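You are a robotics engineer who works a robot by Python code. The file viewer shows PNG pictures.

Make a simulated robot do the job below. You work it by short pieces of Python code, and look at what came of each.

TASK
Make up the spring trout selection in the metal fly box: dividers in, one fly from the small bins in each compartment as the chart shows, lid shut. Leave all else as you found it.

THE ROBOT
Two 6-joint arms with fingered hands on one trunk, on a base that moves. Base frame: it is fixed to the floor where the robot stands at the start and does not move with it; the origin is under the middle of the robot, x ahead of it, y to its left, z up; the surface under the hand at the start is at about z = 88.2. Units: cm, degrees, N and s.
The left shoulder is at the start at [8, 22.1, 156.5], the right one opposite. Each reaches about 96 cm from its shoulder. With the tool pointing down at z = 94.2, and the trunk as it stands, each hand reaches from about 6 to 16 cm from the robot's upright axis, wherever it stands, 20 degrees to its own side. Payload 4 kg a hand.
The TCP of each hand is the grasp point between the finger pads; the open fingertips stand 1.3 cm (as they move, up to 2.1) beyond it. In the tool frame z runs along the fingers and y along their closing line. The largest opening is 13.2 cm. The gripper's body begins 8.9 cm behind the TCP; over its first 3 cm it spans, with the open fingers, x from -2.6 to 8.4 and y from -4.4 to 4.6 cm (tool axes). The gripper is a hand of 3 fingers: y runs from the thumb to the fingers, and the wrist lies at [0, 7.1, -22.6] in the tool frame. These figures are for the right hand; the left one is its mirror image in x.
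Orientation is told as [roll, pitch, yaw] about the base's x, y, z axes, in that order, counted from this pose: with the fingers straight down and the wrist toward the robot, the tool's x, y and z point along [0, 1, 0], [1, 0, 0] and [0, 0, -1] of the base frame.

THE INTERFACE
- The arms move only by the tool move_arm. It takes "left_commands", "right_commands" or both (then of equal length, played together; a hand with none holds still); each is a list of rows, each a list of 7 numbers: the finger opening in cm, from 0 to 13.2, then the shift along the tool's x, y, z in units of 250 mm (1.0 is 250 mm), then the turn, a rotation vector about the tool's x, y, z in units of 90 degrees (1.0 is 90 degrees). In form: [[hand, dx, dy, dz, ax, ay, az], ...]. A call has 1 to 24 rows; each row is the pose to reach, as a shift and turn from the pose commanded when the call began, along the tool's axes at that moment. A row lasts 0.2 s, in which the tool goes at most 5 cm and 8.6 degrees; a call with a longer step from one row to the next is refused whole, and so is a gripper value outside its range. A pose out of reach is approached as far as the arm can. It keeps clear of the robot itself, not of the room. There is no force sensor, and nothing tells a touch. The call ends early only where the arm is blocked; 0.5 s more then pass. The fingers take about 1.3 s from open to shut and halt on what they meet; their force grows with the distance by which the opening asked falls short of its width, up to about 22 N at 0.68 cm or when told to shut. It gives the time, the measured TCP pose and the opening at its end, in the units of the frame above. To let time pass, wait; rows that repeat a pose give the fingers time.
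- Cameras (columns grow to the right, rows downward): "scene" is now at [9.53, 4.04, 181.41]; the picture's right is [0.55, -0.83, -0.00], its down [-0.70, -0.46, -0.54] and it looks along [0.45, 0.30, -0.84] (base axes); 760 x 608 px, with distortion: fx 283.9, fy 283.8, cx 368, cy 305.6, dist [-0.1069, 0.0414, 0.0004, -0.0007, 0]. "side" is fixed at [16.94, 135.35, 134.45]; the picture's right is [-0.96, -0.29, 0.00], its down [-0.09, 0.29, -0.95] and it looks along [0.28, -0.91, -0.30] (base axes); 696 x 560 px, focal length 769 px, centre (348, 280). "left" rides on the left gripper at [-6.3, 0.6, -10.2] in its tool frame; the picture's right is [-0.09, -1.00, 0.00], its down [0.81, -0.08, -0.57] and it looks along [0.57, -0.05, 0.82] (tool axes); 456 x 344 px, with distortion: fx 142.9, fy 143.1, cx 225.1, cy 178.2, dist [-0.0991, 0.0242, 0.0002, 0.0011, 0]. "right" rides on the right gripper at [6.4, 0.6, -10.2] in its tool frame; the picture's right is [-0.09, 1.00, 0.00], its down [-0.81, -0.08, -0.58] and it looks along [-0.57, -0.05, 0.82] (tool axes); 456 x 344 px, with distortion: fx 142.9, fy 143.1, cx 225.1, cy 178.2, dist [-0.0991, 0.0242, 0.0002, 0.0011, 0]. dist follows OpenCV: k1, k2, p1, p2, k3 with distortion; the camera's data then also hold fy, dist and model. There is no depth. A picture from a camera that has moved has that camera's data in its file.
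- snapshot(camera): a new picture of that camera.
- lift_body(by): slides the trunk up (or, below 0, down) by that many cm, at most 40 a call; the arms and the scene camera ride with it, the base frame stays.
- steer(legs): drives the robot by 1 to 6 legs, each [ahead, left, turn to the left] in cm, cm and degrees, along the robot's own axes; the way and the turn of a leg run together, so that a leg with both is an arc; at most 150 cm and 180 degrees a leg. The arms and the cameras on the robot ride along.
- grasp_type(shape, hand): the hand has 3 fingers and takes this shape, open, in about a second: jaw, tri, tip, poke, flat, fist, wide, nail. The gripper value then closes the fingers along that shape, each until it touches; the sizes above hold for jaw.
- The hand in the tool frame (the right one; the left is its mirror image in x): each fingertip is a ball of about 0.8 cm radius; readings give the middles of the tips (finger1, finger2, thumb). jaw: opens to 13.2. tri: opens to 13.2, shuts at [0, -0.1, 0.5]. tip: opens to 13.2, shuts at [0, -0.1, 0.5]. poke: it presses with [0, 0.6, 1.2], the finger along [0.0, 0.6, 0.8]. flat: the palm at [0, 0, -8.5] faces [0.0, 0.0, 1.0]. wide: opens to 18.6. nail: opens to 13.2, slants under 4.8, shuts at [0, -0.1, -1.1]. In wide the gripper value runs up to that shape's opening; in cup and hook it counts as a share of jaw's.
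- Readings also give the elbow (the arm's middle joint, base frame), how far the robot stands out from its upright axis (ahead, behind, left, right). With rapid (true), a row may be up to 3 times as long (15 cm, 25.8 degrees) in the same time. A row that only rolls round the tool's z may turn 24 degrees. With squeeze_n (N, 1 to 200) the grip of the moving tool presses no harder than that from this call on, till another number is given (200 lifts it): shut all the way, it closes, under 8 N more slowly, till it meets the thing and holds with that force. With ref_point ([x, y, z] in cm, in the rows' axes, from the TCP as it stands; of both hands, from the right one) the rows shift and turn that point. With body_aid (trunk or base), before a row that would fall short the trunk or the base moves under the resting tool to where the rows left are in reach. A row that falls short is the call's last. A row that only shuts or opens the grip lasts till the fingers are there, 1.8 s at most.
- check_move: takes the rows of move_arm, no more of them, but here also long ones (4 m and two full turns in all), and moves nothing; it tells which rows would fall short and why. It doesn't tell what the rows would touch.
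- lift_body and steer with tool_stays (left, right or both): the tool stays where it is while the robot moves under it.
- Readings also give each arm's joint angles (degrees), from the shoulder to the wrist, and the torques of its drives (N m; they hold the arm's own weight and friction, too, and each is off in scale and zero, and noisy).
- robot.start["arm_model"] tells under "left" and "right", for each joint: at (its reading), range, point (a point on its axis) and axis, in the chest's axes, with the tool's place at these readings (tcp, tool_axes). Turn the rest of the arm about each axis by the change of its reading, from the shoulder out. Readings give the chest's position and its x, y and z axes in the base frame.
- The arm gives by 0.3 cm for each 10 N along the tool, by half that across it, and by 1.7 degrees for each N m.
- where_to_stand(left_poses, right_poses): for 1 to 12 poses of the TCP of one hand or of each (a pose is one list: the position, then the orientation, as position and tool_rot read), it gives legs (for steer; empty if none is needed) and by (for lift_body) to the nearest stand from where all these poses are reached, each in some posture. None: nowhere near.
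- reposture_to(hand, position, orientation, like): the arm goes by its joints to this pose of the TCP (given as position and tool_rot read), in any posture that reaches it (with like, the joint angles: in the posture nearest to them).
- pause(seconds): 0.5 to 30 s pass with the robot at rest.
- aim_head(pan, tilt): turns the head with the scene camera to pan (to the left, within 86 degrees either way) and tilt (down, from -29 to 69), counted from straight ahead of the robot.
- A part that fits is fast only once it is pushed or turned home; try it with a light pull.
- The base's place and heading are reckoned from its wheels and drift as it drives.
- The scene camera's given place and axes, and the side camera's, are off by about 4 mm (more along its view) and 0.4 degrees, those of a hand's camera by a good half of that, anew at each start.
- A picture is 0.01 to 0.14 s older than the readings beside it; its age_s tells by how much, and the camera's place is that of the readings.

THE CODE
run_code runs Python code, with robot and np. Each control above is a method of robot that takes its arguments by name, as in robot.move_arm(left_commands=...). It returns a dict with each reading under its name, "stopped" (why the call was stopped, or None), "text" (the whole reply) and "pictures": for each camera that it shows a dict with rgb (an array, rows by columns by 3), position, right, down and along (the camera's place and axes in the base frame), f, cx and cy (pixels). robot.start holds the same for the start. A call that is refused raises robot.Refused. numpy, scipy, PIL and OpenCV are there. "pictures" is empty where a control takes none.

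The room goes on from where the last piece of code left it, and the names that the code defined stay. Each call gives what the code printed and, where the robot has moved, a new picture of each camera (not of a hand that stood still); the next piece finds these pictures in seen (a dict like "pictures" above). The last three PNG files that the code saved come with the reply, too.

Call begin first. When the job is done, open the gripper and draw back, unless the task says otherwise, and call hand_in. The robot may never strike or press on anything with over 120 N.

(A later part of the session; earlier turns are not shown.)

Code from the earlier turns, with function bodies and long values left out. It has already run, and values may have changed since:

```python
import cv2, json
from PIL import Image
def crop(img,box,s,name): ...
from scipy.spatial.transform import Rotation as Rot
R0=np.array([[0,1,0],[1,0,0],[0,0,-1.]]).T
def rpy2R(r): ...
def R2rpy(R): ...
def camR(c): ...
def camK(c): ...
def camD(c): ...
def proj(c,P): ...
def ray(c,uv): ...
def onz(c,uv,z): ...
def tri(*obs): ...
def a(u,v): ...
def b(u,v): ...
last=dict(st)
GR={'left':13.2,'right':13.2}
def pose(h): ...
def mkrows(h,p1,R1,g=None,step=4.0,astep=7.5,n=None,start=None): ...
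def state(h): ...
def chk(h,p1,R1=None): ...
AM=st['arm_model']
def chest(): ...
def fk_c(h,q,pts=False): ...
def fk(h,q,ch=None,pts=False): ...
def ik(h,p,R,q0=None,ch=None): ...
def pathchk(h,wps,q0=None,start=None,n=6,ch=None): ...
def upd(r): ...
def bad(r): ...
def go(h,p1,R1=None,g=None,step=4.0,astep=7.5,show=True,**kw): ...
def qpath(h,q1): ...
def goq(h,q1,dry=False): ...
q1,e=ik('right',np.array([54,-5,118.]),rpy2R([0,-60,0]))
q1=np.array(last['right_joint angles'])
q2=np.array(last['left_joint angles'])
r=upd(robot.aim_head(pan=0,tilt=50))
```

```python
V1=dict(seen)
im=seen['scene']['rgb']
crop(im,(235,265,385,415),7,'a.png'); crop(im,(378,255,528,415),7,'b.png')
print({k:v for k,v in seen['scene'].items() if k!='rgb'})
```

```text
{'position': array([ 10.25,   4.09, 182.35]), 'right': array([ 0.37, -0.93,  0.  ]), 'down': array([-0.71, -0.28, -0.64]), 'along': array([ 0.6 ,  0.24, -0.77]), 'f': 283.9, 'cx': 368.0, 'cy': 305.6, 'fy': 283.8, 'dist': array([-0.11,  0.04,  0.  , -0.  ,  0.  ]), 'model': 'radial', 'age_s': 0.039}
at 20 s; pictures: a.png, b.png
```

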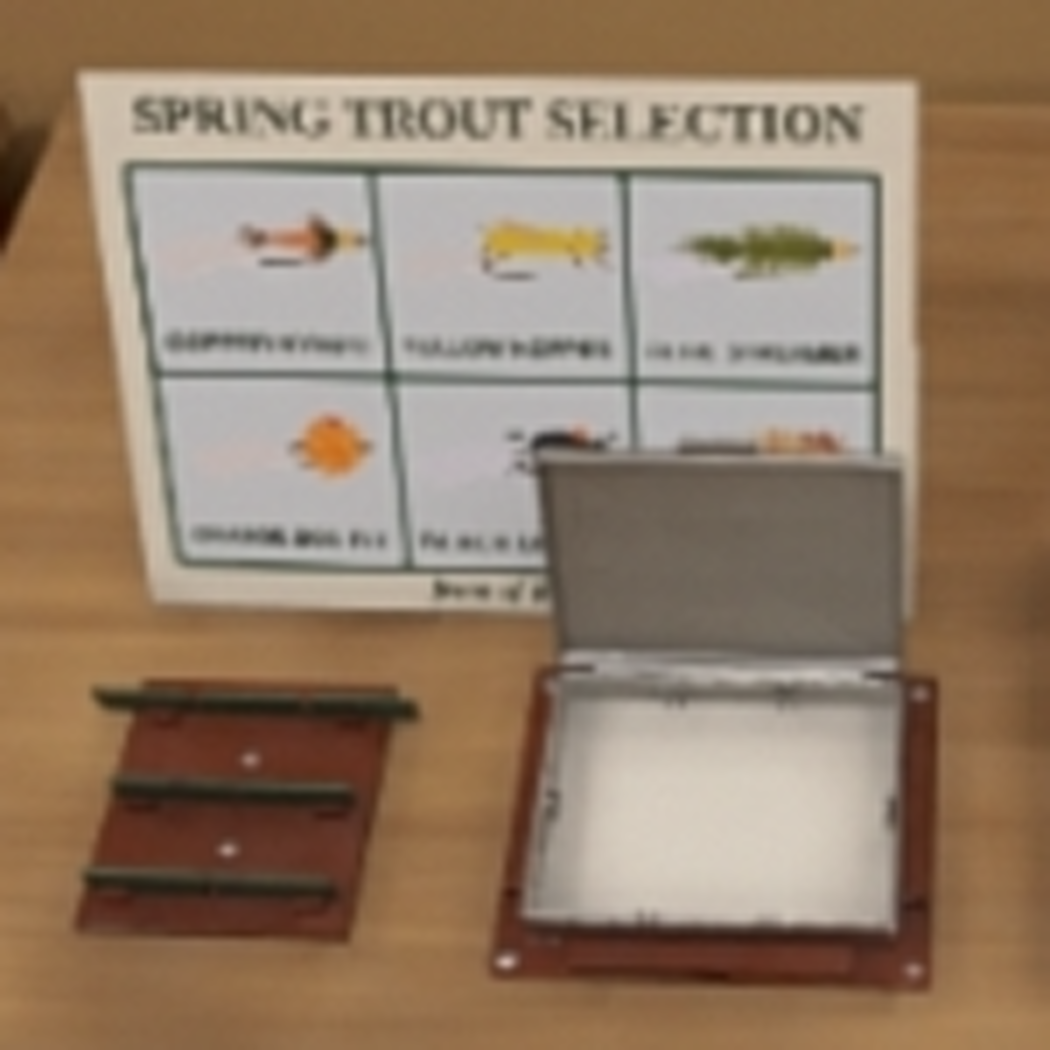

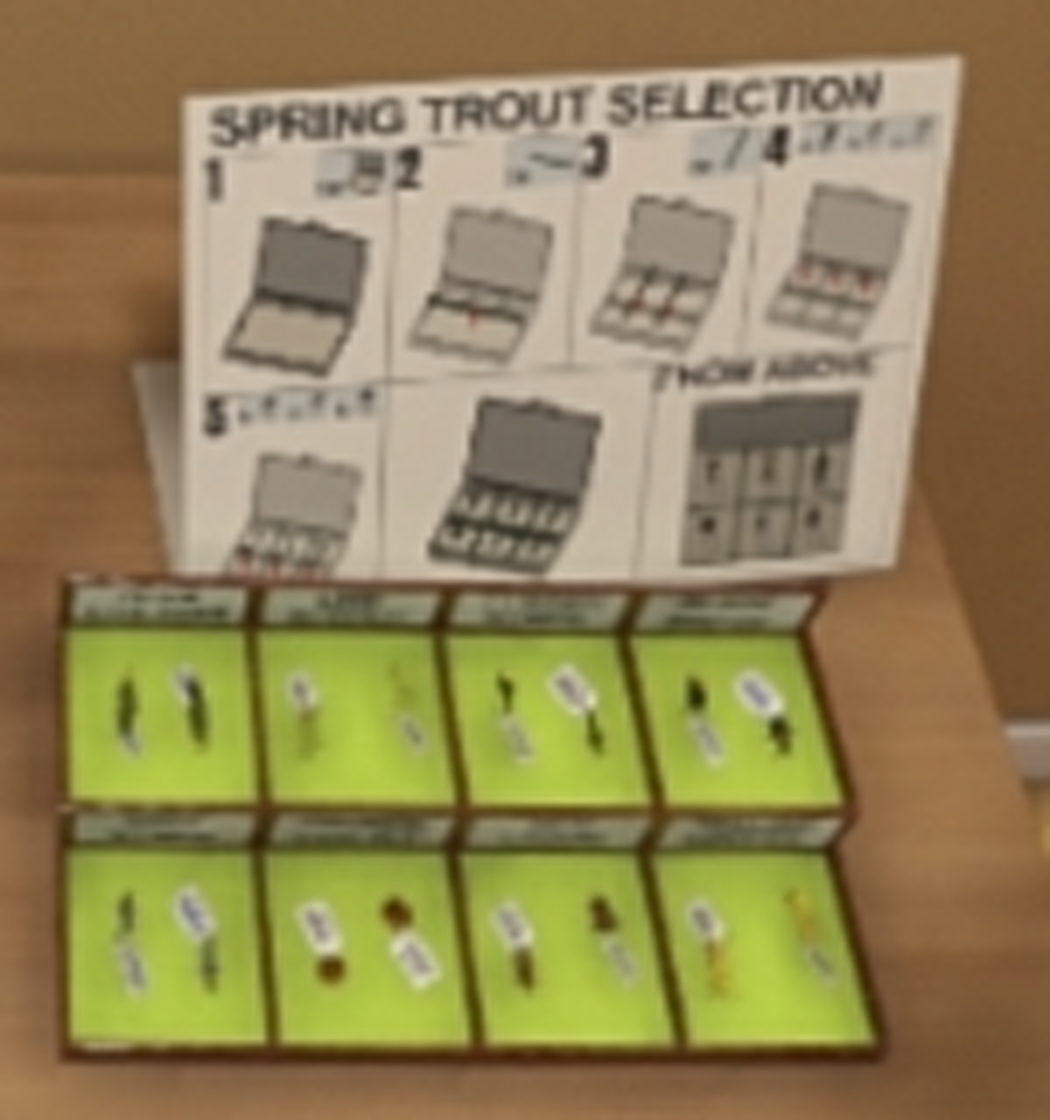

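```python
TH=21.8
W=Rot.from_euler('z',TH,degrees=True).as_matrix()
def pose(h): return W.T@np.array(last[h+'_position'],float),W.T@rpy2R(last[h+'_tool_rot'])
def chest(): return W.T@np.array(last['chest position'],float),W.T@np.array(last['chest axes'],float).T
def T(c):
    d=dict(c)
    for k in ['position','right','down','along']: d[k]=W.T@np.array(c[k],float)
    return d
def snap(n): return T(robot.snapshot(camera=n)['pictures'][n])
def ori(yaw,ty=0,tx=0): return Rot.from_euler('zyx',[yaw,ty,tx],degrees=True).as_matrix()@R0
def R2o(R): return Rot.from_matrix(R@R0.T).as_euler('zyx',degrees=True)
R2rpy=R2o
def state(h):
    p,R=pose(h); print(h,p,R2o(R).round(1),'grip',last[h+'_grip_width'],'q',last[h+'_joint angles'],'t',last['clock'])
sc=T(V1['scene']); sd=T(V1['side'])
def A(u,v): return (235+(u+.5)/7-.5,265+(v+.5)/7-.5)
def B(u,v): return (378+(u+.5)/7-.5,255+(v+.5)/7-.5)
print('chart TL',tri((sc,A(80,72)),(sd,b(78,385))))
print('chart TR',onz(sc,A(917,82),113.8))
print('chart BL',tri((sc,A(155,600)),(sd,b(545,1058))))
print('card TL',tri((sc,B(185,98)),(sd,b(203,120))))
print('card TR',tri((sc,B(962,57)),(sd,b(227,31))))
print('box FL',tri((sc,A(524,920)),(sd,b(943,714))))
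print('box FR',tri((sc,A(897,930)),(sd,b(895,580))))
print('box BL',tri((sc,A(557,680)),(sd,b(655,716))))
print('lid TL',tri((sc,A(535,452)),(sd,b(545,462))))
print('lid TR',tri((sc,A(902,457)),(sd,b(548,364))))
print('bin FL',tri((sc,B(62,1052)),(sd,b(903,552))))
print('bin mid L',tri((sc,B(62,810)),(sd,b(715,500))))
print('div1 L',tri((sc,A(86,876)),(sd,b(988,965))), 'R',tri((sc,A(335,885)),(sd,b(940,815))))
print('div2 L',tri((sc,A(115,785)),(sd,b(857,968))), 'R',tri((sc,A(355,795)),(sd,b(825,817))))
print('div3 L',tri((sc,A(95,693)),(sd,b(730,1003))), 'R',tri((sc,A(416,706)),(sd,b(706,797))))
q1,e=ik('right',np.array([62,-30,110.]),ori(90,-20),q0=[0,20,0,90,-30,-100,-80]); print(q1,e)
goq('right',q1,dry=True)
```

```text
chart TL (array([ 82.28,  42.88, 113.76]), [1.4, 4.9])
chart TR [ 81.83   0.66 113.8 ]
chart BL (array([67.41, 43.47, 87.4 ]), [1.4, 4.7])
card TL (array([ 85.55, -12.99, 113.62]), [0.8, 1.7])
card TR (array([ 89.52, -55.37, 113.42]), [0.6, 1.1])
box FL (array([48.27, 19.79, 90.06]), [0.9, 2.1])
box FR (array([47.86,  1.74, 90.08]), [0.9, 1.7])
box BL (array([61.63, 19.55, 90.23]), [0.0, 0.0])
lid TL (array([ 66.74,  19.38, 103.04]), [1.0, 2.5])
lid TR (array([ 66.55,   1.46, 102.81]), [1.1, 2.4])
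bin FL (array([45.98, -6.29, 88.68]), [0.2, 0.5])
bin mid L (array([57.02, -6.54, 92.16]), [0.4, 0.9])
div1 L (array([50.35, 42.21, 89.6 ]), [1.0, 2.9]) R (array([50.08, 29.5 , 89.65]), [1.0, 2.6])
div2 L (array([55.33, 41.95, 89.58]), [0.9, 2.8]) R (array([55.  , 29.31, 89.65]), [0.8, 2.0])
div3 L (array([60.43, 44.28, 89.76]), [1.1, 3.5]) R (array([60.02, 26.95, 89.69]), [0.8, 2.2])
[  0.79  15.25   0.    97.56 -39.74 -91.7  -92.54] 5.118151614079536e-11
[ 46.29 -54.69 117.55] [-58. -41. -46.]
[ 49.65 -52.62 117.  ] [-42. -45. -40.]
[ 52.7  -50.13 116.29] [-24. -49. -33.]
[ 55.34 -47.32 115.43] [ -5. -50. -23.]
[ 57.53 -44.31 114.45] [ 15. -49. -13.]
[ 59.25 -41.21 113.4 ] [ 34. -45.  -5.]
[ 60.5  -38.14 112.35] [ 51. -40.  -0.]
[ 61.33 -35.21 111.38] [ 65. -34.   2.]
[ 61.8  -32.48 110.56] [ 78. -27.   2.]
[ 62. -30. 110.] [ 90. -20.  -0.]
[ 62. -30. 110.] [ 90. -20.  -0.]
at 20 s; pictures: none, as the robot has not moved
```

```python
goq('right',q1)
def show(c,name,s=2.5,box=None):
    im=c['rgb']
    if box is None: box=(0,0,im.shape[1],im.shape[0])
    crop(im,box,s,name)
c1=snap('right'); show(c1,'a.png',3)
print(c1['position'],c1['along'])
```

```text
right [ 62.29 -29.73 109.77] [ 89.8 -19.7   0. ] grip 13.17 q [0.7, 15.3, 0.0, 97.5, -39.7, -91.9, -92.4] t 25.0
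[ 53.08 -29.28 117.23] [ 0.81 -0.05 -0.58]
at 25 s; pictures: scene, right, side, a.png
```

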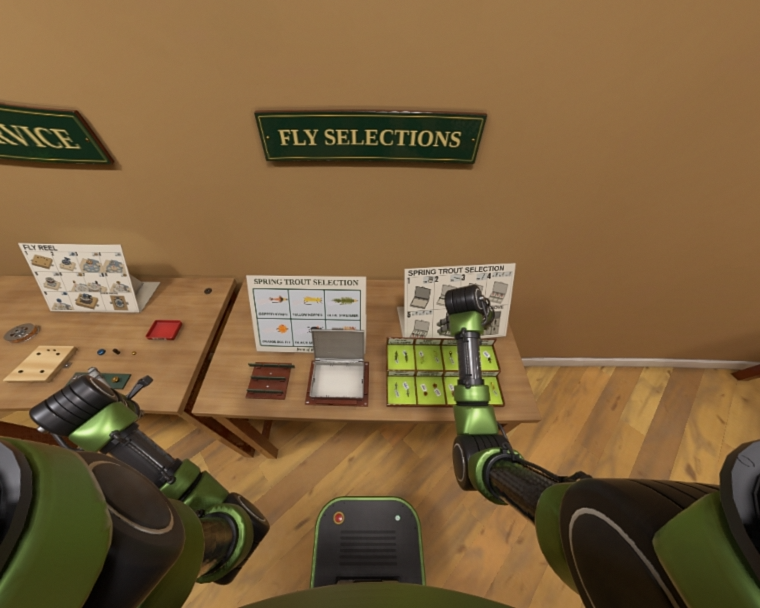

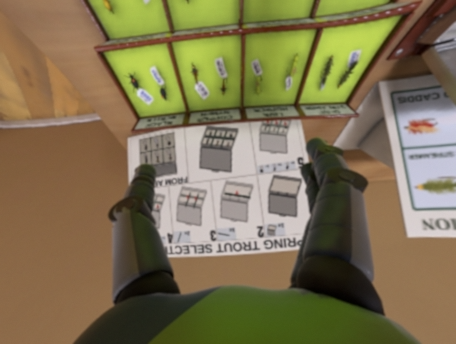

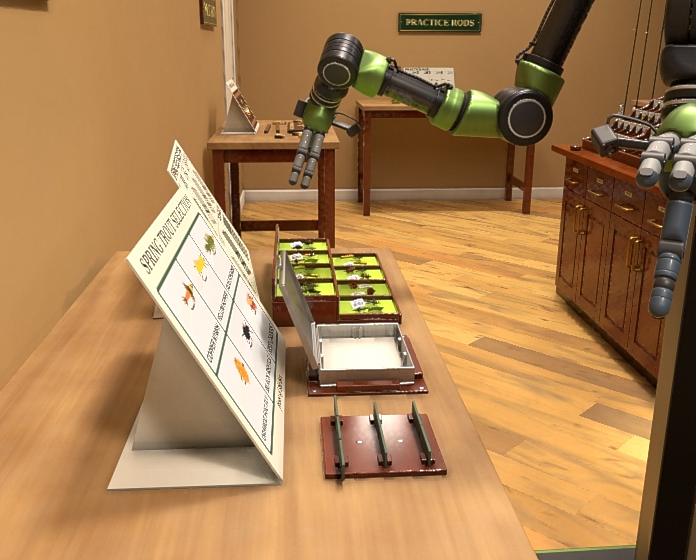

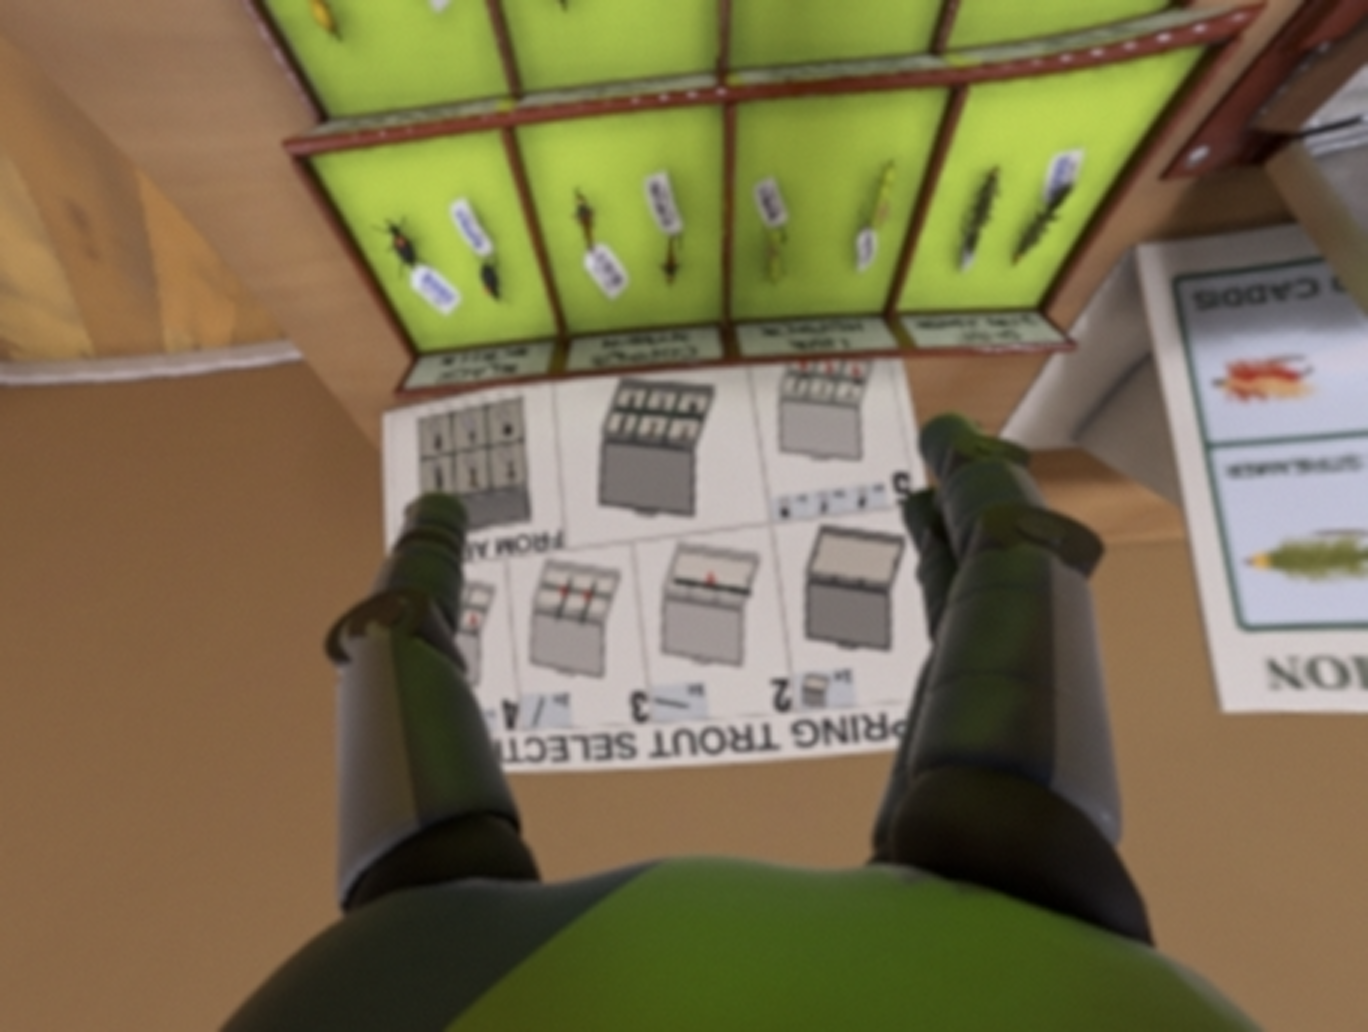

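```python
def show(c,name,s=2.5,box=None,rot=0):
    im=c['rgb']
    if box is None: box=(0,0,im.shape[1],im.shape[0])
    x0,y0,x1,y1=box
    o=cv2.resize(im[y0:y1,x0:x1],None,fx=s,fy=s,interpolation=cv2.INTER_CUBIC)
    Image.fromarray(np.ascontiguousarray(np.rot90(o,rot))).save(name)
go('right',[74,-34,107],ori(90,-28))
c2=snap('right'); show(c2,'a.png',3.5,(60,20,400,300),2)
go('right',[56,-34,101],ori(90,-10))
c3=snap('right'); show(c3,'b.png',3,(0,0,456,300),2)
go('right',[56,-16,101],ori(90,-10))
c4=snap('right'); show(c4,'c.png',3,(0,0,456,300),2)
```

```text
right [ 74.14 -33.84 107.14] [ 90.2 -27.9   0.1] grip 13.17 q [4.8, 28.2, 0.0, 71.3, -39.5, -72.7, -81.8] t 26.3
right [ 55.94 -33.9  100.83] [ 90.  -10.4   0.1] grip 13.17 q [6.2, 9.2, 0.0, 92.1, -38.6, -86.7, -95.4] t 27.9
right [ 55.87 -16.22 100.89] [90.1 -9.8 -0.1] grip 13.17 q [-16.6, 11.8, 0.0, 88.8, -41.9, -101.1, -78.3] t 29.7
at 30 s; pictures: scene, right, side, a.png, b.png, c.png
```

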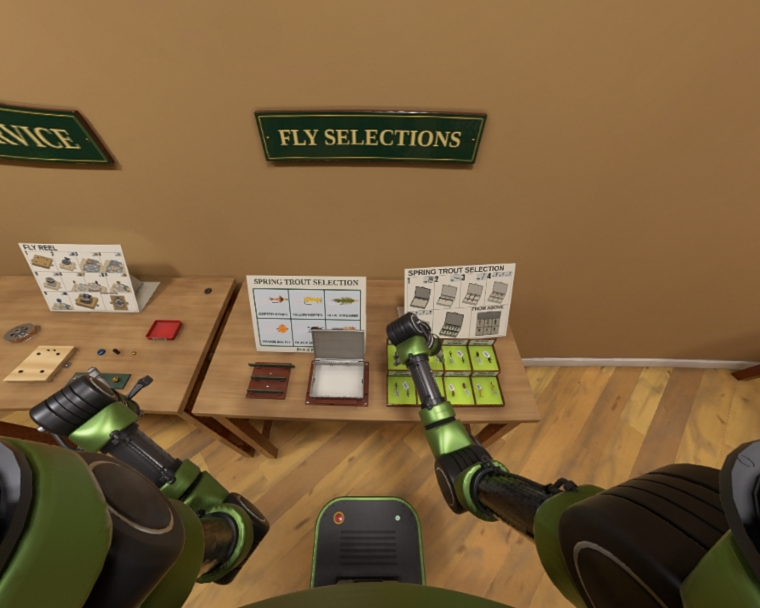

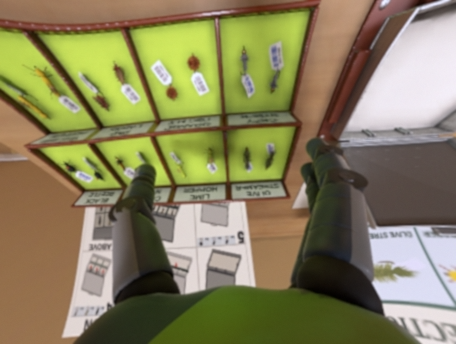

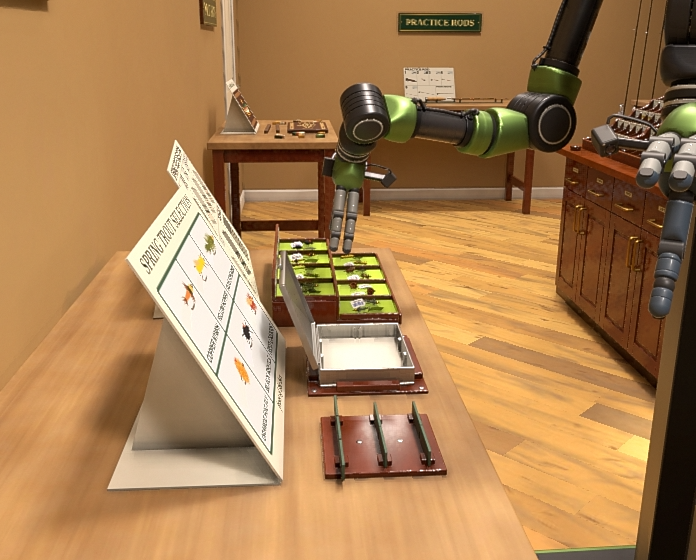

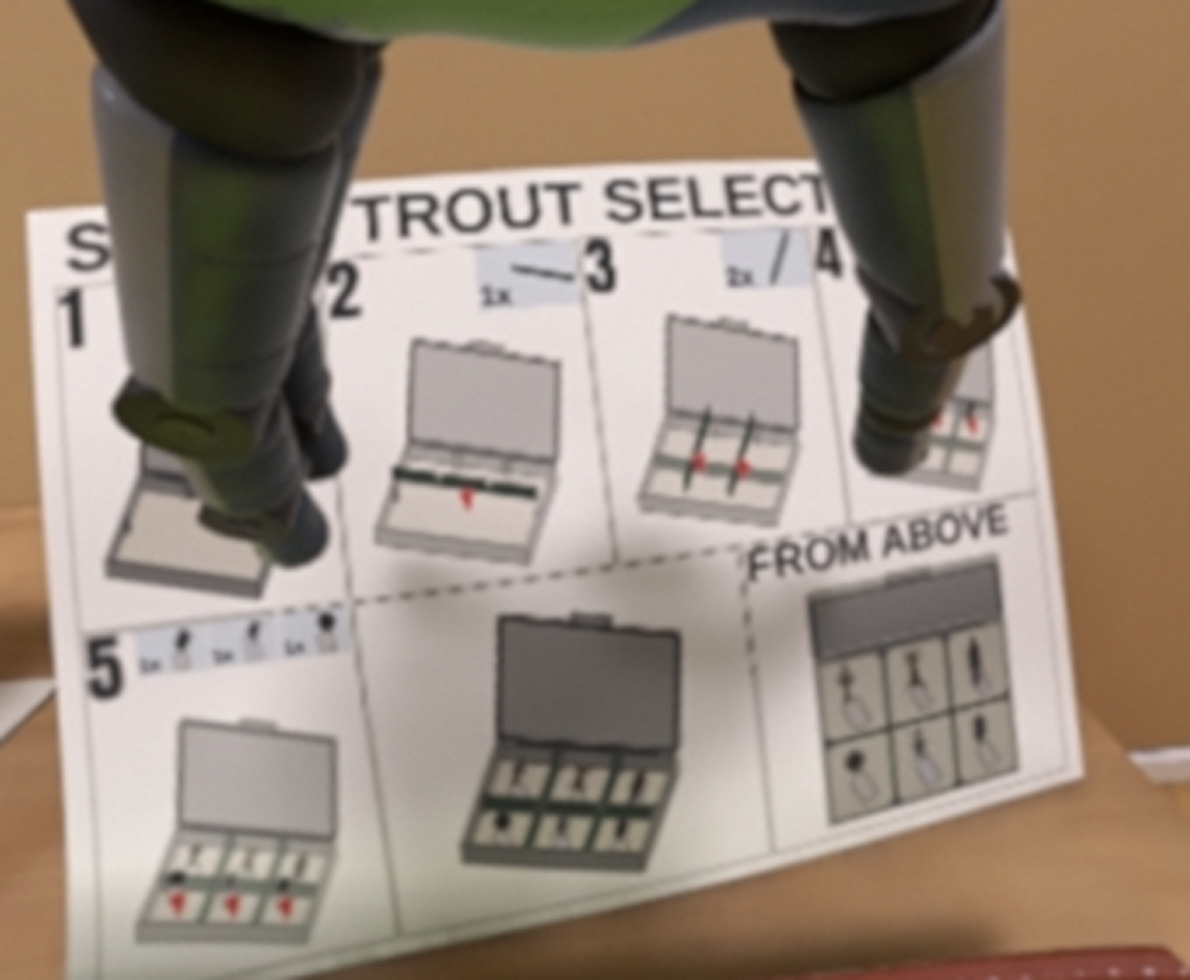

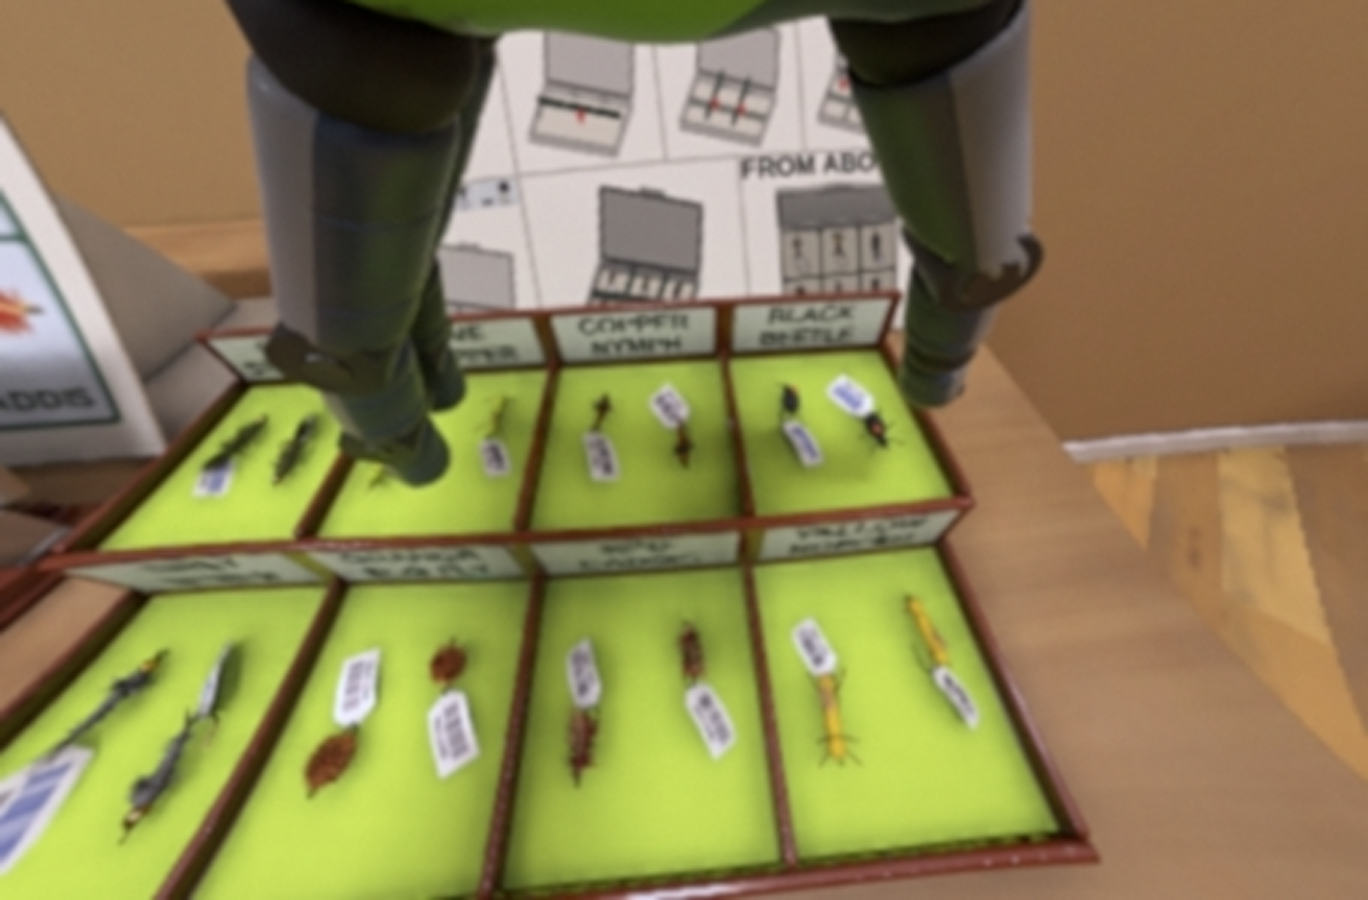

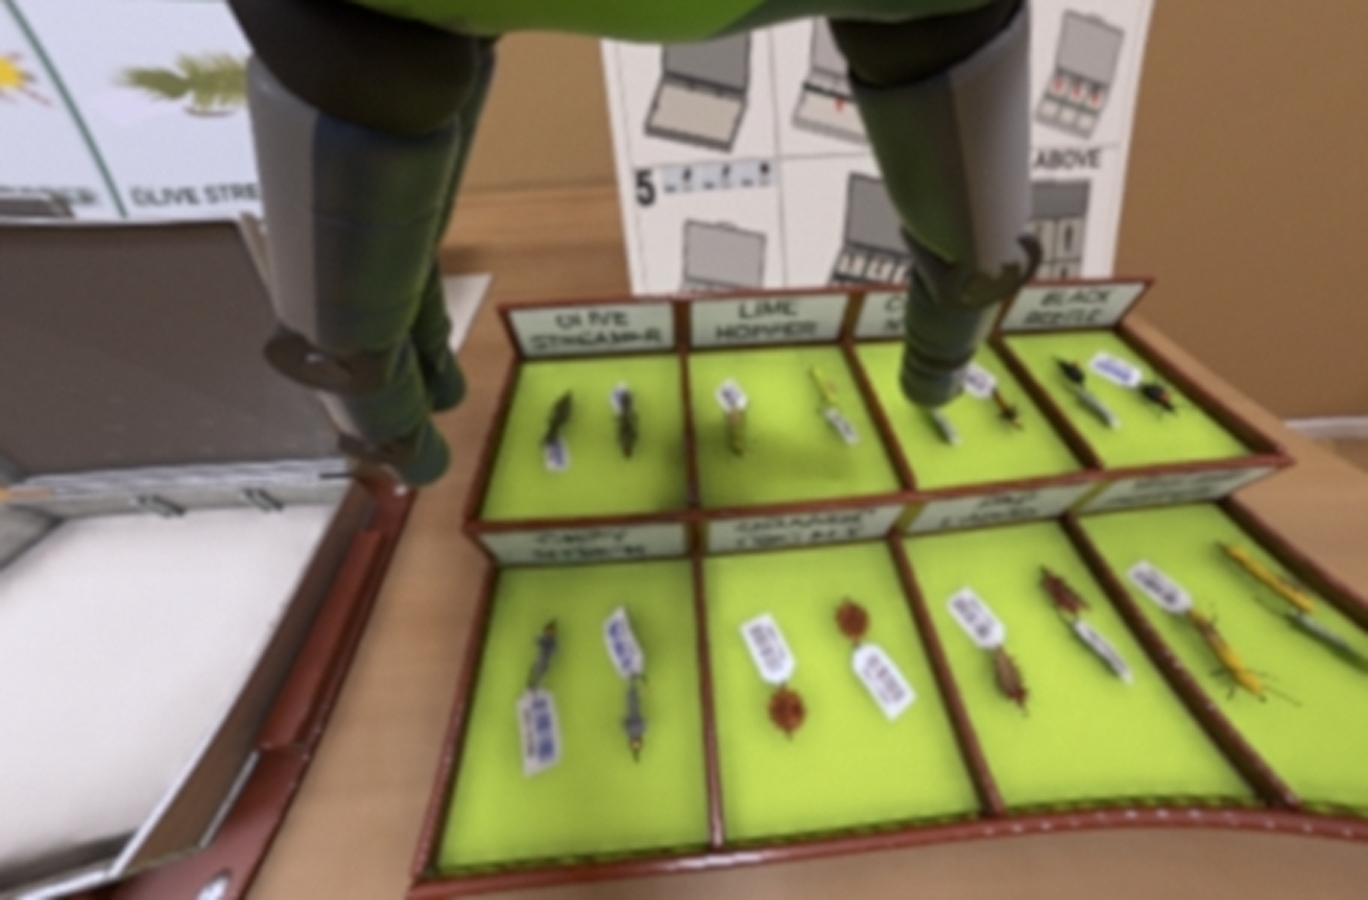

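```python
go('right',[56,-36,108],ori(90,-15))
c,C=chest()
for back in [0,8,14]:
  for dz in [2]:
    ch=(c+[-back,0,dz],C)
    for P in [(50,36,89),(50,36,95),(60,36,89),(60,36,95),(55,11,89),(55,11,95)]:
        q,e=ik('left',np.array(P,float),ori(0),q0=[0,30,0,50,0,-100,0],ch=ch)
        print(back,P,q.round(0),round(e,1))
for P in [(50,36,89),(50,36,95),(60,36,89),(60,36,95),(55,11,89),(55,11,95)]:
    for q0 in [[0,5,0,80,0,-50,160],[0,5,0,80,0,-50,-160]]:
        q,e=ik('left',np.array(P,float),ori(180),q0=q0)
        print(180,P,q.round(0),round(e,1))
print(AM['left']['range'])
```

```text
right [ 56.24 -36.06 108.03] [ 90.  -14.9   0.3] grip 13.17 q [9.3, 9.3, 0.0, 103.7, -36.8, -90.7, -102.0] t 31.4
0 (50, 36, 89) [  16.   27.    0.   43.  -11. -108.  -16.] 0.0
0 (50, 36, 95) [  16.   26.    0.   52.  -12. -115.  -18.] 2.8
0 (60, 36, 89) [ 14.  46.   0.  12.  -9. -93. -11.] 3.9
0 (60, 36, 95) [  13.   50.    0.   12.   -9. -100.  -12.] 1.1
0 (55, 11, 89) [-11.  44.   0.  12.   7. -95.   9.] 0.4
0 (55, 11, 95) [ -11.   33.    0.   43.    8. -115.   12.] 0.7
8 (50, 36, 89) [ 14.  45.   0.  12.  -9. -94. -11.] 2.7
8 (50, 36, 95) [  14.   45.    0.   22.   -9. -106.  -13.] 0.0
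8 (60, 36, 89) [ 12.  49.   0.  12.  -8. -90. -10.] 9.0
8 (60, 36, 95) [ 12.  53.   0.  12.  -8. -97. -11.] 6.3
8 (55, 11, 89) [-10.  47.   0.  12.   6. -93.   8.] 5.4
8 (55, 11, 95) [ -10.   51.    0.   12.    7. -100.    9.] 2.6
14 (50, 36, 89) [ 13.  47.   0.  12.  -8. -92. -10.] 6.5
14 (50, 36, 95) [ 13.  51.   0.  12.  -8. -99. -11.] 3.7
14 (60, 36, 89) [ 11.  50.   0.  12.  -7. -88.  -9.] 13.0
14 (60, 36, 95) [ 11.  54.   0.  12.  -7. -94. -10.] 10.4
14 (55, 11, 89) [ -9.  49.   0.  12.   6. -90.   8.] 9.3
14 (55, 11, 95) [ -9.  53.   0.  12.   6. -97.   8.] 6.6
180 (50, 36, 89) [ 22.   1.   0.  83.  19. -47. 150.] 0.0
180 (50, 36, 89) [   8.   -2.    0.   82.  -13.  -39. -172.] 8.8
180 (50, 36, 95) [ 22.  -1.   0.  94.  17. -57. 154.] 0.0
180 (50, 36, 95) [   8.   -3.    0.   95.  -12.  -50. -172.] 9.5
180 (60, 36, 89) [ 17.  17.   0.  62.  17. -42. 154.] 0.0
180 (60, 36, 89) [   8.   16.    0.   60.  -13.  -35. -172.] 7.8
180 (60, 36, 95) [ 17.  14.   0.  76.  14. -52. 158.] 0.0
180 (60, 36, 95) [   8.   13.    0.   75.  -11.  -47. -172.] 8.7
180 (55, 11, 89) [ -6.   6.   0.  75.  12. -40. 172.] 7.0
180 (55, 11, 89) [ -15.    7.    0.   76.  -14.  -44. -158.] 0.0
180 (55, 11, 95) [ -5.   4.   0.  88.  11. -50. 172.] 7.7
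180 (55, 11, 95) [ -15.    5.    0.   88.  -12.  -55. -161.] 0.0
[[-107.0, 107.0], [-66.0, 124.0], [0.0, 0.0], [2.0, 147.0], [-164.0, 164.0], [-115.0, 115.0], [-172.0, 172.0]]
at 31 s; pictures: scene, right, side
```

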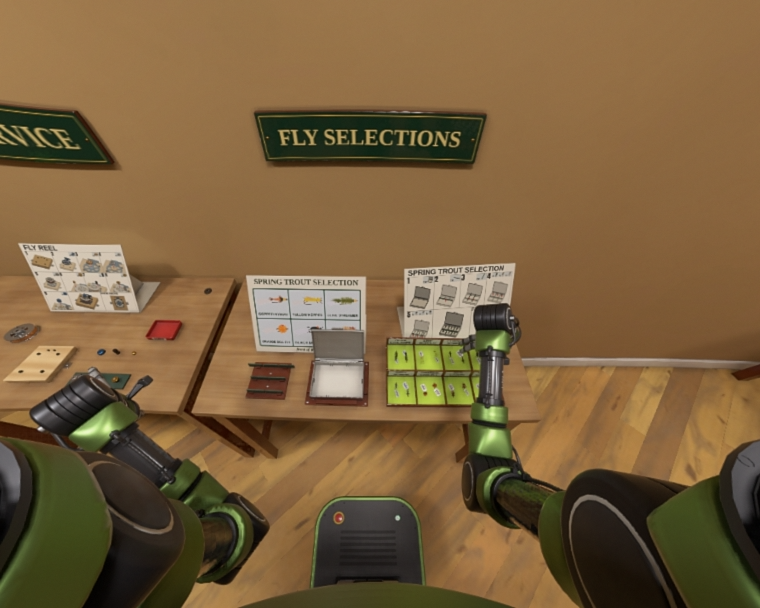

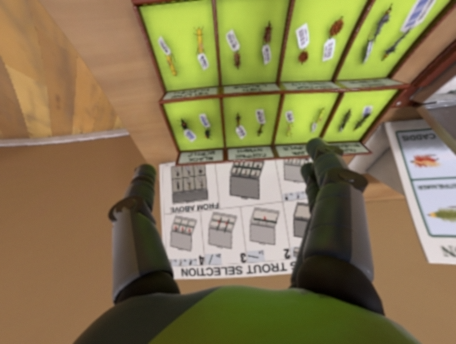

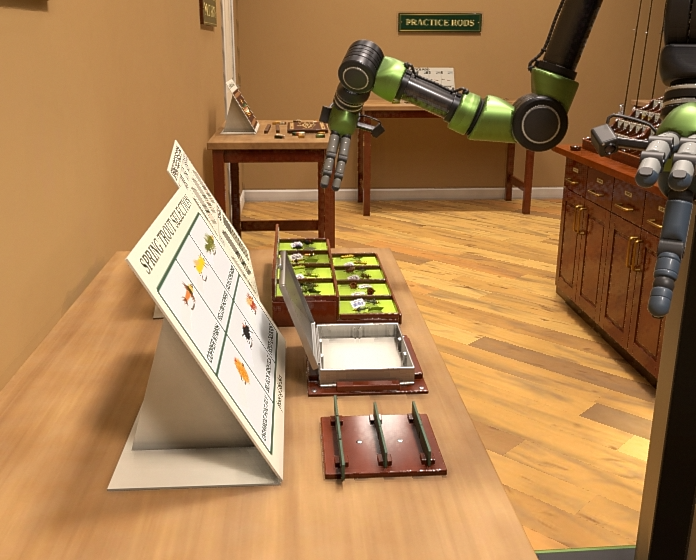

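```python
for left in [22,26,30]:
    ch=(c+[0,left,0],C)
    for P,y in [((50,36,89),-182),((50,36,97),-182),((60,36,89),-182),((60,36,97),-182),((55,11,89),-181),((55,11,97),-181),((55,8,89),-91),((55,8,97),-91)]:
        q,e=ik('left',np.array(P,float),ori(y),q0=[0,5,0,80,-10,-50,-140],ch=ch)
        print(left,P,y,q.round(0),round(e,1))
print(onz(sc,(368,497),30),onz(sc,(368,497),20), onz(sc,(368,420),86.5))
```

```text
22 (50, 36, 89) -182 [ -12.   -2.    0.   86.   -9.  -45. -165.] 0.0
22 (50, 36, 97) -182 [ -12.   -3.    0.  101.   -8.  -58. -168.] 0.0
22 (60, 36, 89) -182 [ -10.   14.    0.   66.   -8.  -41. -168.] 0.0
22 (60, 36, 97) -182 [ -10.   12.    0.   83.   -6.  -55. -171.] 0.0
22 (55, 11, 89) -181 [ -39.   26.    0.   48.  -34.  -46. -124.] 0.0
22 (55, 11, 97) -181 [ -39.   22.    0.   68.  -27.  -60. -134.] 0.0
22 (55, 8, 89) -91 [-42.  48.   0.  12. -29. -84. -40.] 4.8
22 (55, 8, 97) -91 [-42.  54.   0.  12. -29. -93. -43.] 1.3
26 (50, 36, 89) -182 [ -18.   -1.    0.   84.  -15.  -46. -157.] 0.0
26 (50, 36, 97) -182 [ -18.   -2.    0.   99.  -12.  -59. -161.] 0.0
26 (60, 36, 89) -182 [ -14.   15.    0.   64.  -12.  -41. -161.] 0.0
26 (60, 36, 97) -182 [ -14.   13.    0.   81.  -10.  -55. -165.] 0.0
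26 (55, 11, 89) -181 [ -42.   34.    0.   35.  -38.  -44. -116.] 0.0
26 (55, 11, 97) -181 [ -42.   27.    0.   60.  -30.  -59. -129.] 0.0
26 (55, 8, 89) -91 [-45.  49.   0.  12. -27. -84. -38.] 6.7
26 (55, 8, 97) -91 [-45.  55.   0.  12. -28. -93. -41.] 3.2
30 (50, 36, 89) -182 [ -24.    2.    0.   82.  -19.  -47. -149.] 0.0
30 (50, 36, 97) -182 [ -24.    0.    0.   97.  -16.  -60. -155.] 0.0
30 (60, 36, 89) -182 [ -19.   18.    0.   61.  -17.  -41. -154.] 0.0
30 (60, 36, 97) -182 [ -19.   15.    0.   78.  -13.  -55. -159.] 0.0
30 (55, 11, 89) -181 [ -45.   46.    0.   12.  -48.  -37. -101.] 0.6
30 (55, 11, 97) -181 [ -45.   33.    0.   50.  -32.  -57. -124.] 0.0
30 (55, 8, 89) -91 [-47.  50.   0.  12. -26. -84. -36.] 8.6
30 (55, 8, 97) -91 [-47.  56.   0.  12. -26. -92. -39.] 5.2
[24.03 -0.1  30.  ] [24.88 -0.11 20.  ] [41.69 -0.1  86.5 ]
at 31 s; pictures: none, as the robot has not moved
```

```python
for left,dz in [(23,-8),(23,-13)]:
    ch=(c+[0,left,dz],C)
    for P,y in [((50,36,89),-182),((50,36,97),-182),((60,36,89),-182),((60,36,97),-182),((55,11,89),-181),((55,11,97),-181),((55,8,89),-91),((55,8,97),-91),((55,14,97),-91),((52,36,100),-91)]:
        q,e=ik('left',np.array(P,float),ori(y),q0=[0,5,0,80,-10,-50,-140],ch=ch)
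        print(left,dz,P,y,q.round(0),round(e,1), fk('left',q,ch,True)[2][3])
```

```text
23 -8 (50, 36, 89) -182 [ -14.   -3.    0.  100.   -9.  -58. -166.] 0.0 [  9.55  44.52 110.91]
23 -8 (50, 36, 97) -182 [ -14.   -1.    0.  112.   -8.  -72. -168.] 0.0 [ 10.6   44.26 110.98]
23 -8 (60, 36, 89) -182 [ -11.   12.    0.   82.   -7.  -55. -169.] 0.0 [ 19.17  42.75 112.69]
23 -8 (60, 36, 97) -182 [ -11.   13.    0.   94.   -6.  -68. -171.] 0.0 [ 19.79  42.63 112.9 ]
23 -8 (55, 11, 89) -181 [ -40.   23.    0.   66.  -28.  -60. -133.] 0.0 [ 21.82  33.15 115.61]
23 -8 (55, 11, 97) -181 [ -40.   23.    0.   80.  -25.  -72. -140.] 0.0 [ 21.81  33.16 115.6 ]
23 -8 (55, 8, 89) -91 [-43.  54.   0.  12. -28. -93. -43.] 1.8 [ 31.66  22.67 129.68]
23 -8 (55, 8, 97) -91 [ -43.   49.    0.   35.  -31. -111.  -52.] 0.0 [ 30.31  23.9  126.83]
23 -8 (55, 14, 97) -91 [ -39.   39.    0.   54.  -34. -115.  -61.] 0.4 [ 28.37  28.4  121.64]
23 -8 (52, 36, 100) -91 [ -19.   14.    0.   96.  -43. -115.  -90.] 1.7 [ 20.13  40.63 113.2 ]
23 -13 (50, 36, 89) -182 [ -14.   -2.    0.  108.   -8.  -67. -167.] 0.0 [  9.99  44.41 105.94]
23 -13 (50, 36, 97) -182 [ -14.    1.    0.  118.   -8.  -80. -169.] 0.0 [ 12.19  43.86 106.14]
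23 -13 (60, 36, 89) -182 [ -11.   12.    0.   90.   -6.  -63. -170.] 0.0 [ 19.36  42.72 107.76]
23 -13 (60, 36, 97) -182 [ -11.   15.    0.  100.   -6.  -76. -172.] 0.0 [ 21.    42.4  108.35]
23 -13 (55, 11, 89) -181 [ -40.   23.    0.   75.  -26.  -67. -137.] 0.0 [ 21.65  33.29 110.49]
23 -13 (55, 11, 97) -181 [ -40.   25.    0.   86.  -24.  -79. -143.] 0.0 [ 22.45  32.62 111.08]
23 -13 (55, 8, 89) -91 [ -43.   54.    0.   20.  -29. -102.  -47.] 0.0 [ 31.63  22.66 124.66]
23 -13 (55, 8, 97) -91 [ -43.   51.    0.   38.  -32. -115.  -56.] 1.4 [ 30.99  23.39 123.08]
23 -13 (55, 14, 97) -91 [ -38.   42.    0.   52.  -35. -115.  -64.] 3.6 [ 29.9   27.54 118.45]
23 -13 (52, 36, 100) -91 [ -18.   15.    0.  102.  -45. -115.  -96.] 4.4 [ 20.4   40.72 108.29]
at 31 s; pictures: none, as the robot has not moved
```

```python
q1,e=ik('left',np.array([52,36,106.]),ori(-90,-20),q0=[15,10,0,95,-38,-100,-100]); print(q1,e)
goq('left',q1,dry=True)
```

```text
[ 11.    -0.2    0.   110.13 -35.8  -83.74 -98.09] 2.1442397594425305e-12
[ 35.19  61.03 119.02] [ 70. -29.  52.]
[ 40.32  58.36 117.8 ] [ 50. -38.  47.]
[ 44.74  54.77 116.17] [ 26. -45.  37.]
[ 48.18  50.55 114.15] [ -3. -47.  23.]
[ 50.51  46.11 111.87] [-31. -44.  10.]
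[ 51.76  41.85 109.49] [-56. -37.   1.]
[ 52.11  38.1  107.27] [-77. -27.  -1.]
[ 52.  36. 106.] [-90. -20.   0.]
at 31 s; pictures: none, as the robot has not moved
```

```python
goq('left',q1)
go('left',[55,36,99],ori(-90,-15))
l1=snap('left'); show(l1,'a.png',3,(0,0,456,300),2)
go('left',[47,36,94],ori(-90,-35))
l2=snap('left'); show(l2,'b.png',3,(0,0,456,300),2)
```

```text
left [ 52.47  36.21 105.85] [-90. -20.  -0.] grip 13.18 q [11.2, -0.2, 0.0, 110.1, -35.8, -83.5, -98.2] t 36.8
left [54.78 36.13 98.98] [-90.  -14.8  -0. ] grip 13.18 q [9.8, 4.9, 0.0, 93.9, -37.6, -79.3, -93.5] t 37.8
left [47.21 36.12 93.98] [-90. -35.  -0.] grip 13.18 q [15.1, -16.2, 0.0, 100.9, -41.6, -49.6, -74.2] t 39.0
at 39 s; pictures: scene, left, side, a.png, b.png
```

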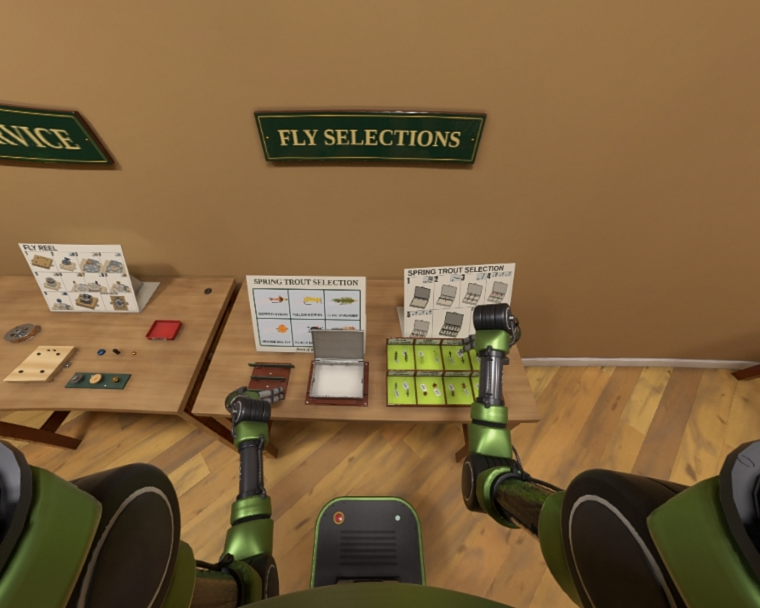

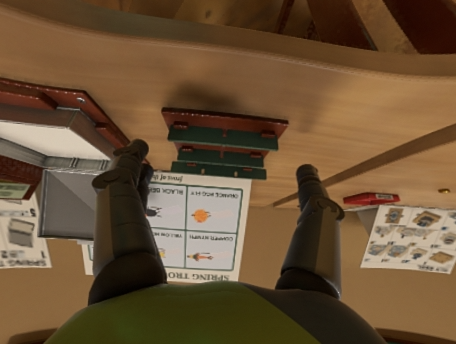

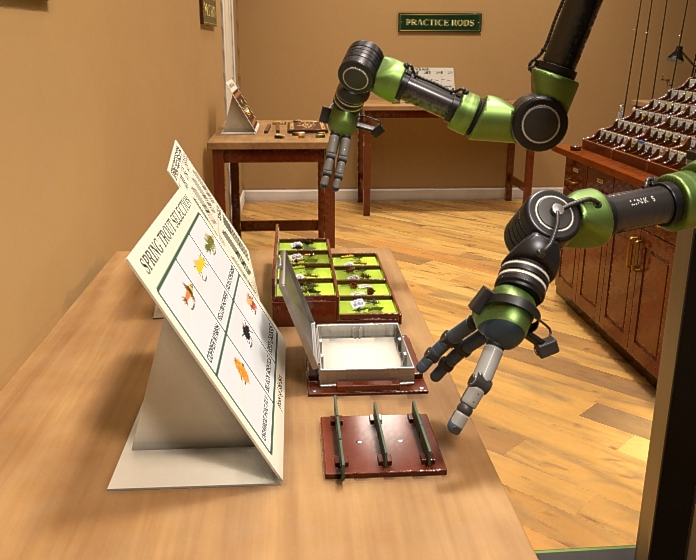

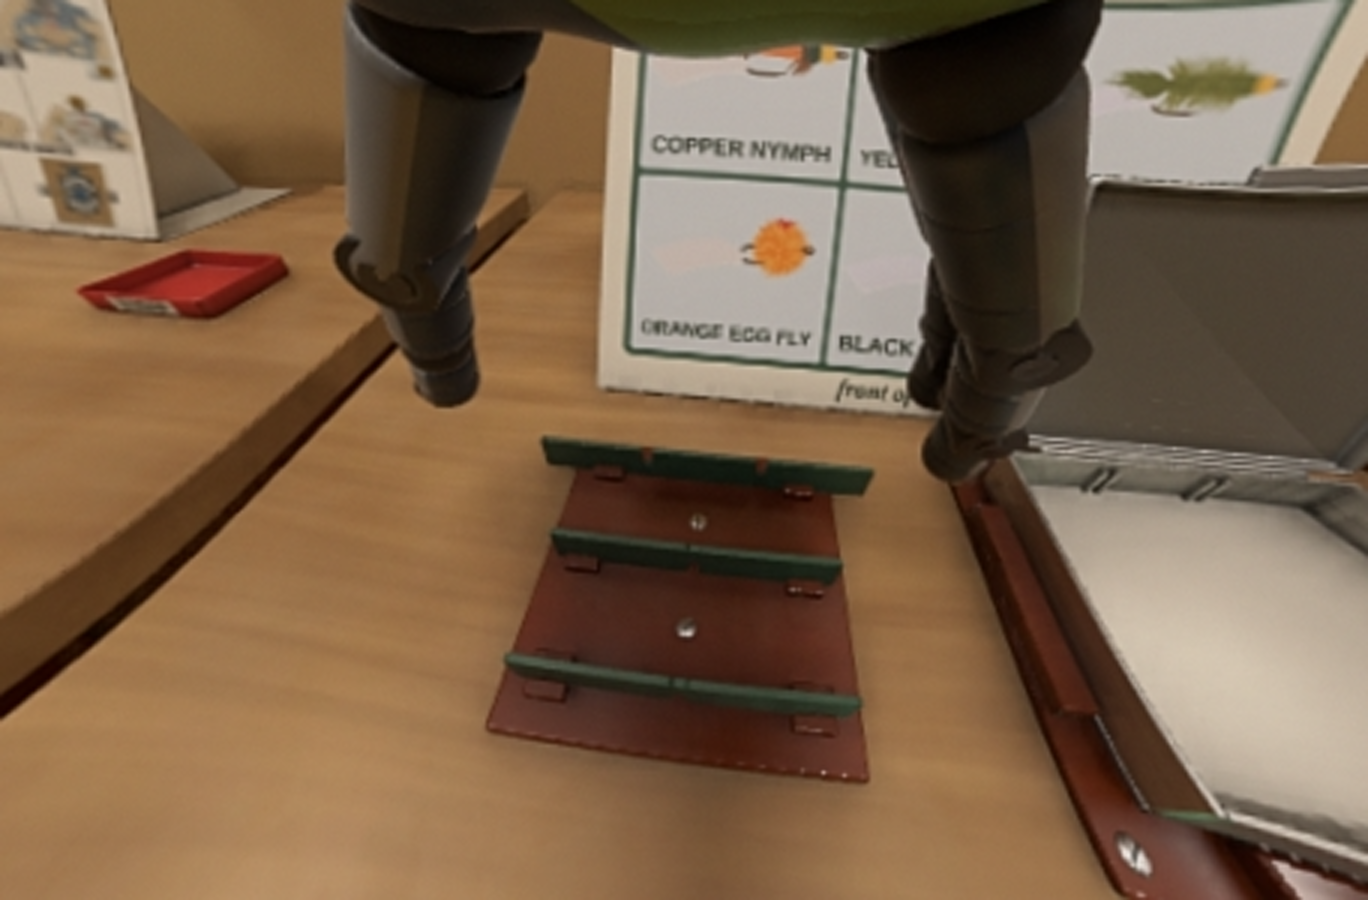

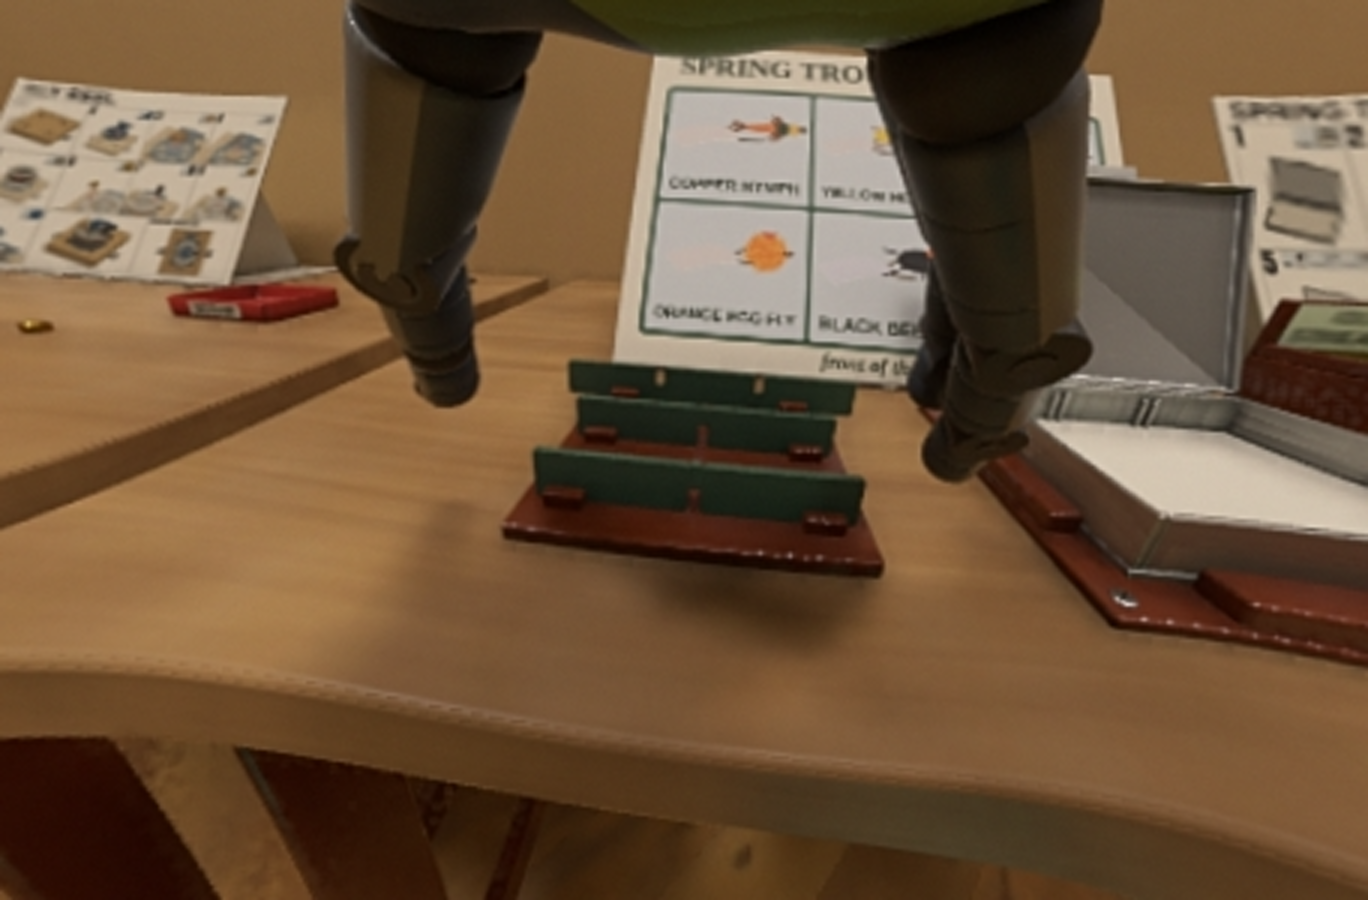

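```python
go('left',[54,36,98],ori(-90,-12))
go('left',[60,36,96],ori(-90,0))
l3=snap('left'); show(l3,'a.png',3,(0,0,456,300),2)
go('left',[55,25,99],ori(-90,-8))
go('left',[56,11,97],ori(-90,-3))
l4=snap('left'); show(l4,'b.png',3,(0,0,456,300),2)
go('left',[51,11,97],ori(-90,-25))
l5=snap('left'); show(l5,'c.png',3,(0,0,456,300),2)
```

```text
left [54.05 35.58 97.97] [-89.9 -12.   -0.3] grip 13.18 q [9.3, 5.0, 0.0, 92.4, -38.0, -80.7, -94.0] t 40.5
left [60.02 36.17 95.9 ] [-89.9   0.    0.2] grip 13.18 q [7.8, 22.6, 0.0, 65.9, -40.0, -83.9, -94.7] t 41.4
left [54.75 25.16 99.09] [-90.1  -8.    0.1] grip 13.18 q [-5.2, 8.3, 0.0, 90.8, -40.7, -94.1, -86.8] t 42.8
left [56.08 10.79 96.96] [-90.1  -3.3  -0. ] grip 13.18 q [-21.4, 18.6, 0.0, 73.6, -39.1, -102.9, -72.7] t 44.3
left [51.   11.06 96.95] [-89.9 -24.6   0.1] grip 13.18 q [-28.3, -0.4, 0.0, 94.4, -46.1, -94.2, -56.0] t 45.4
at 45 s; pictures: scene, left, side, a.png, b.png, c.png
```

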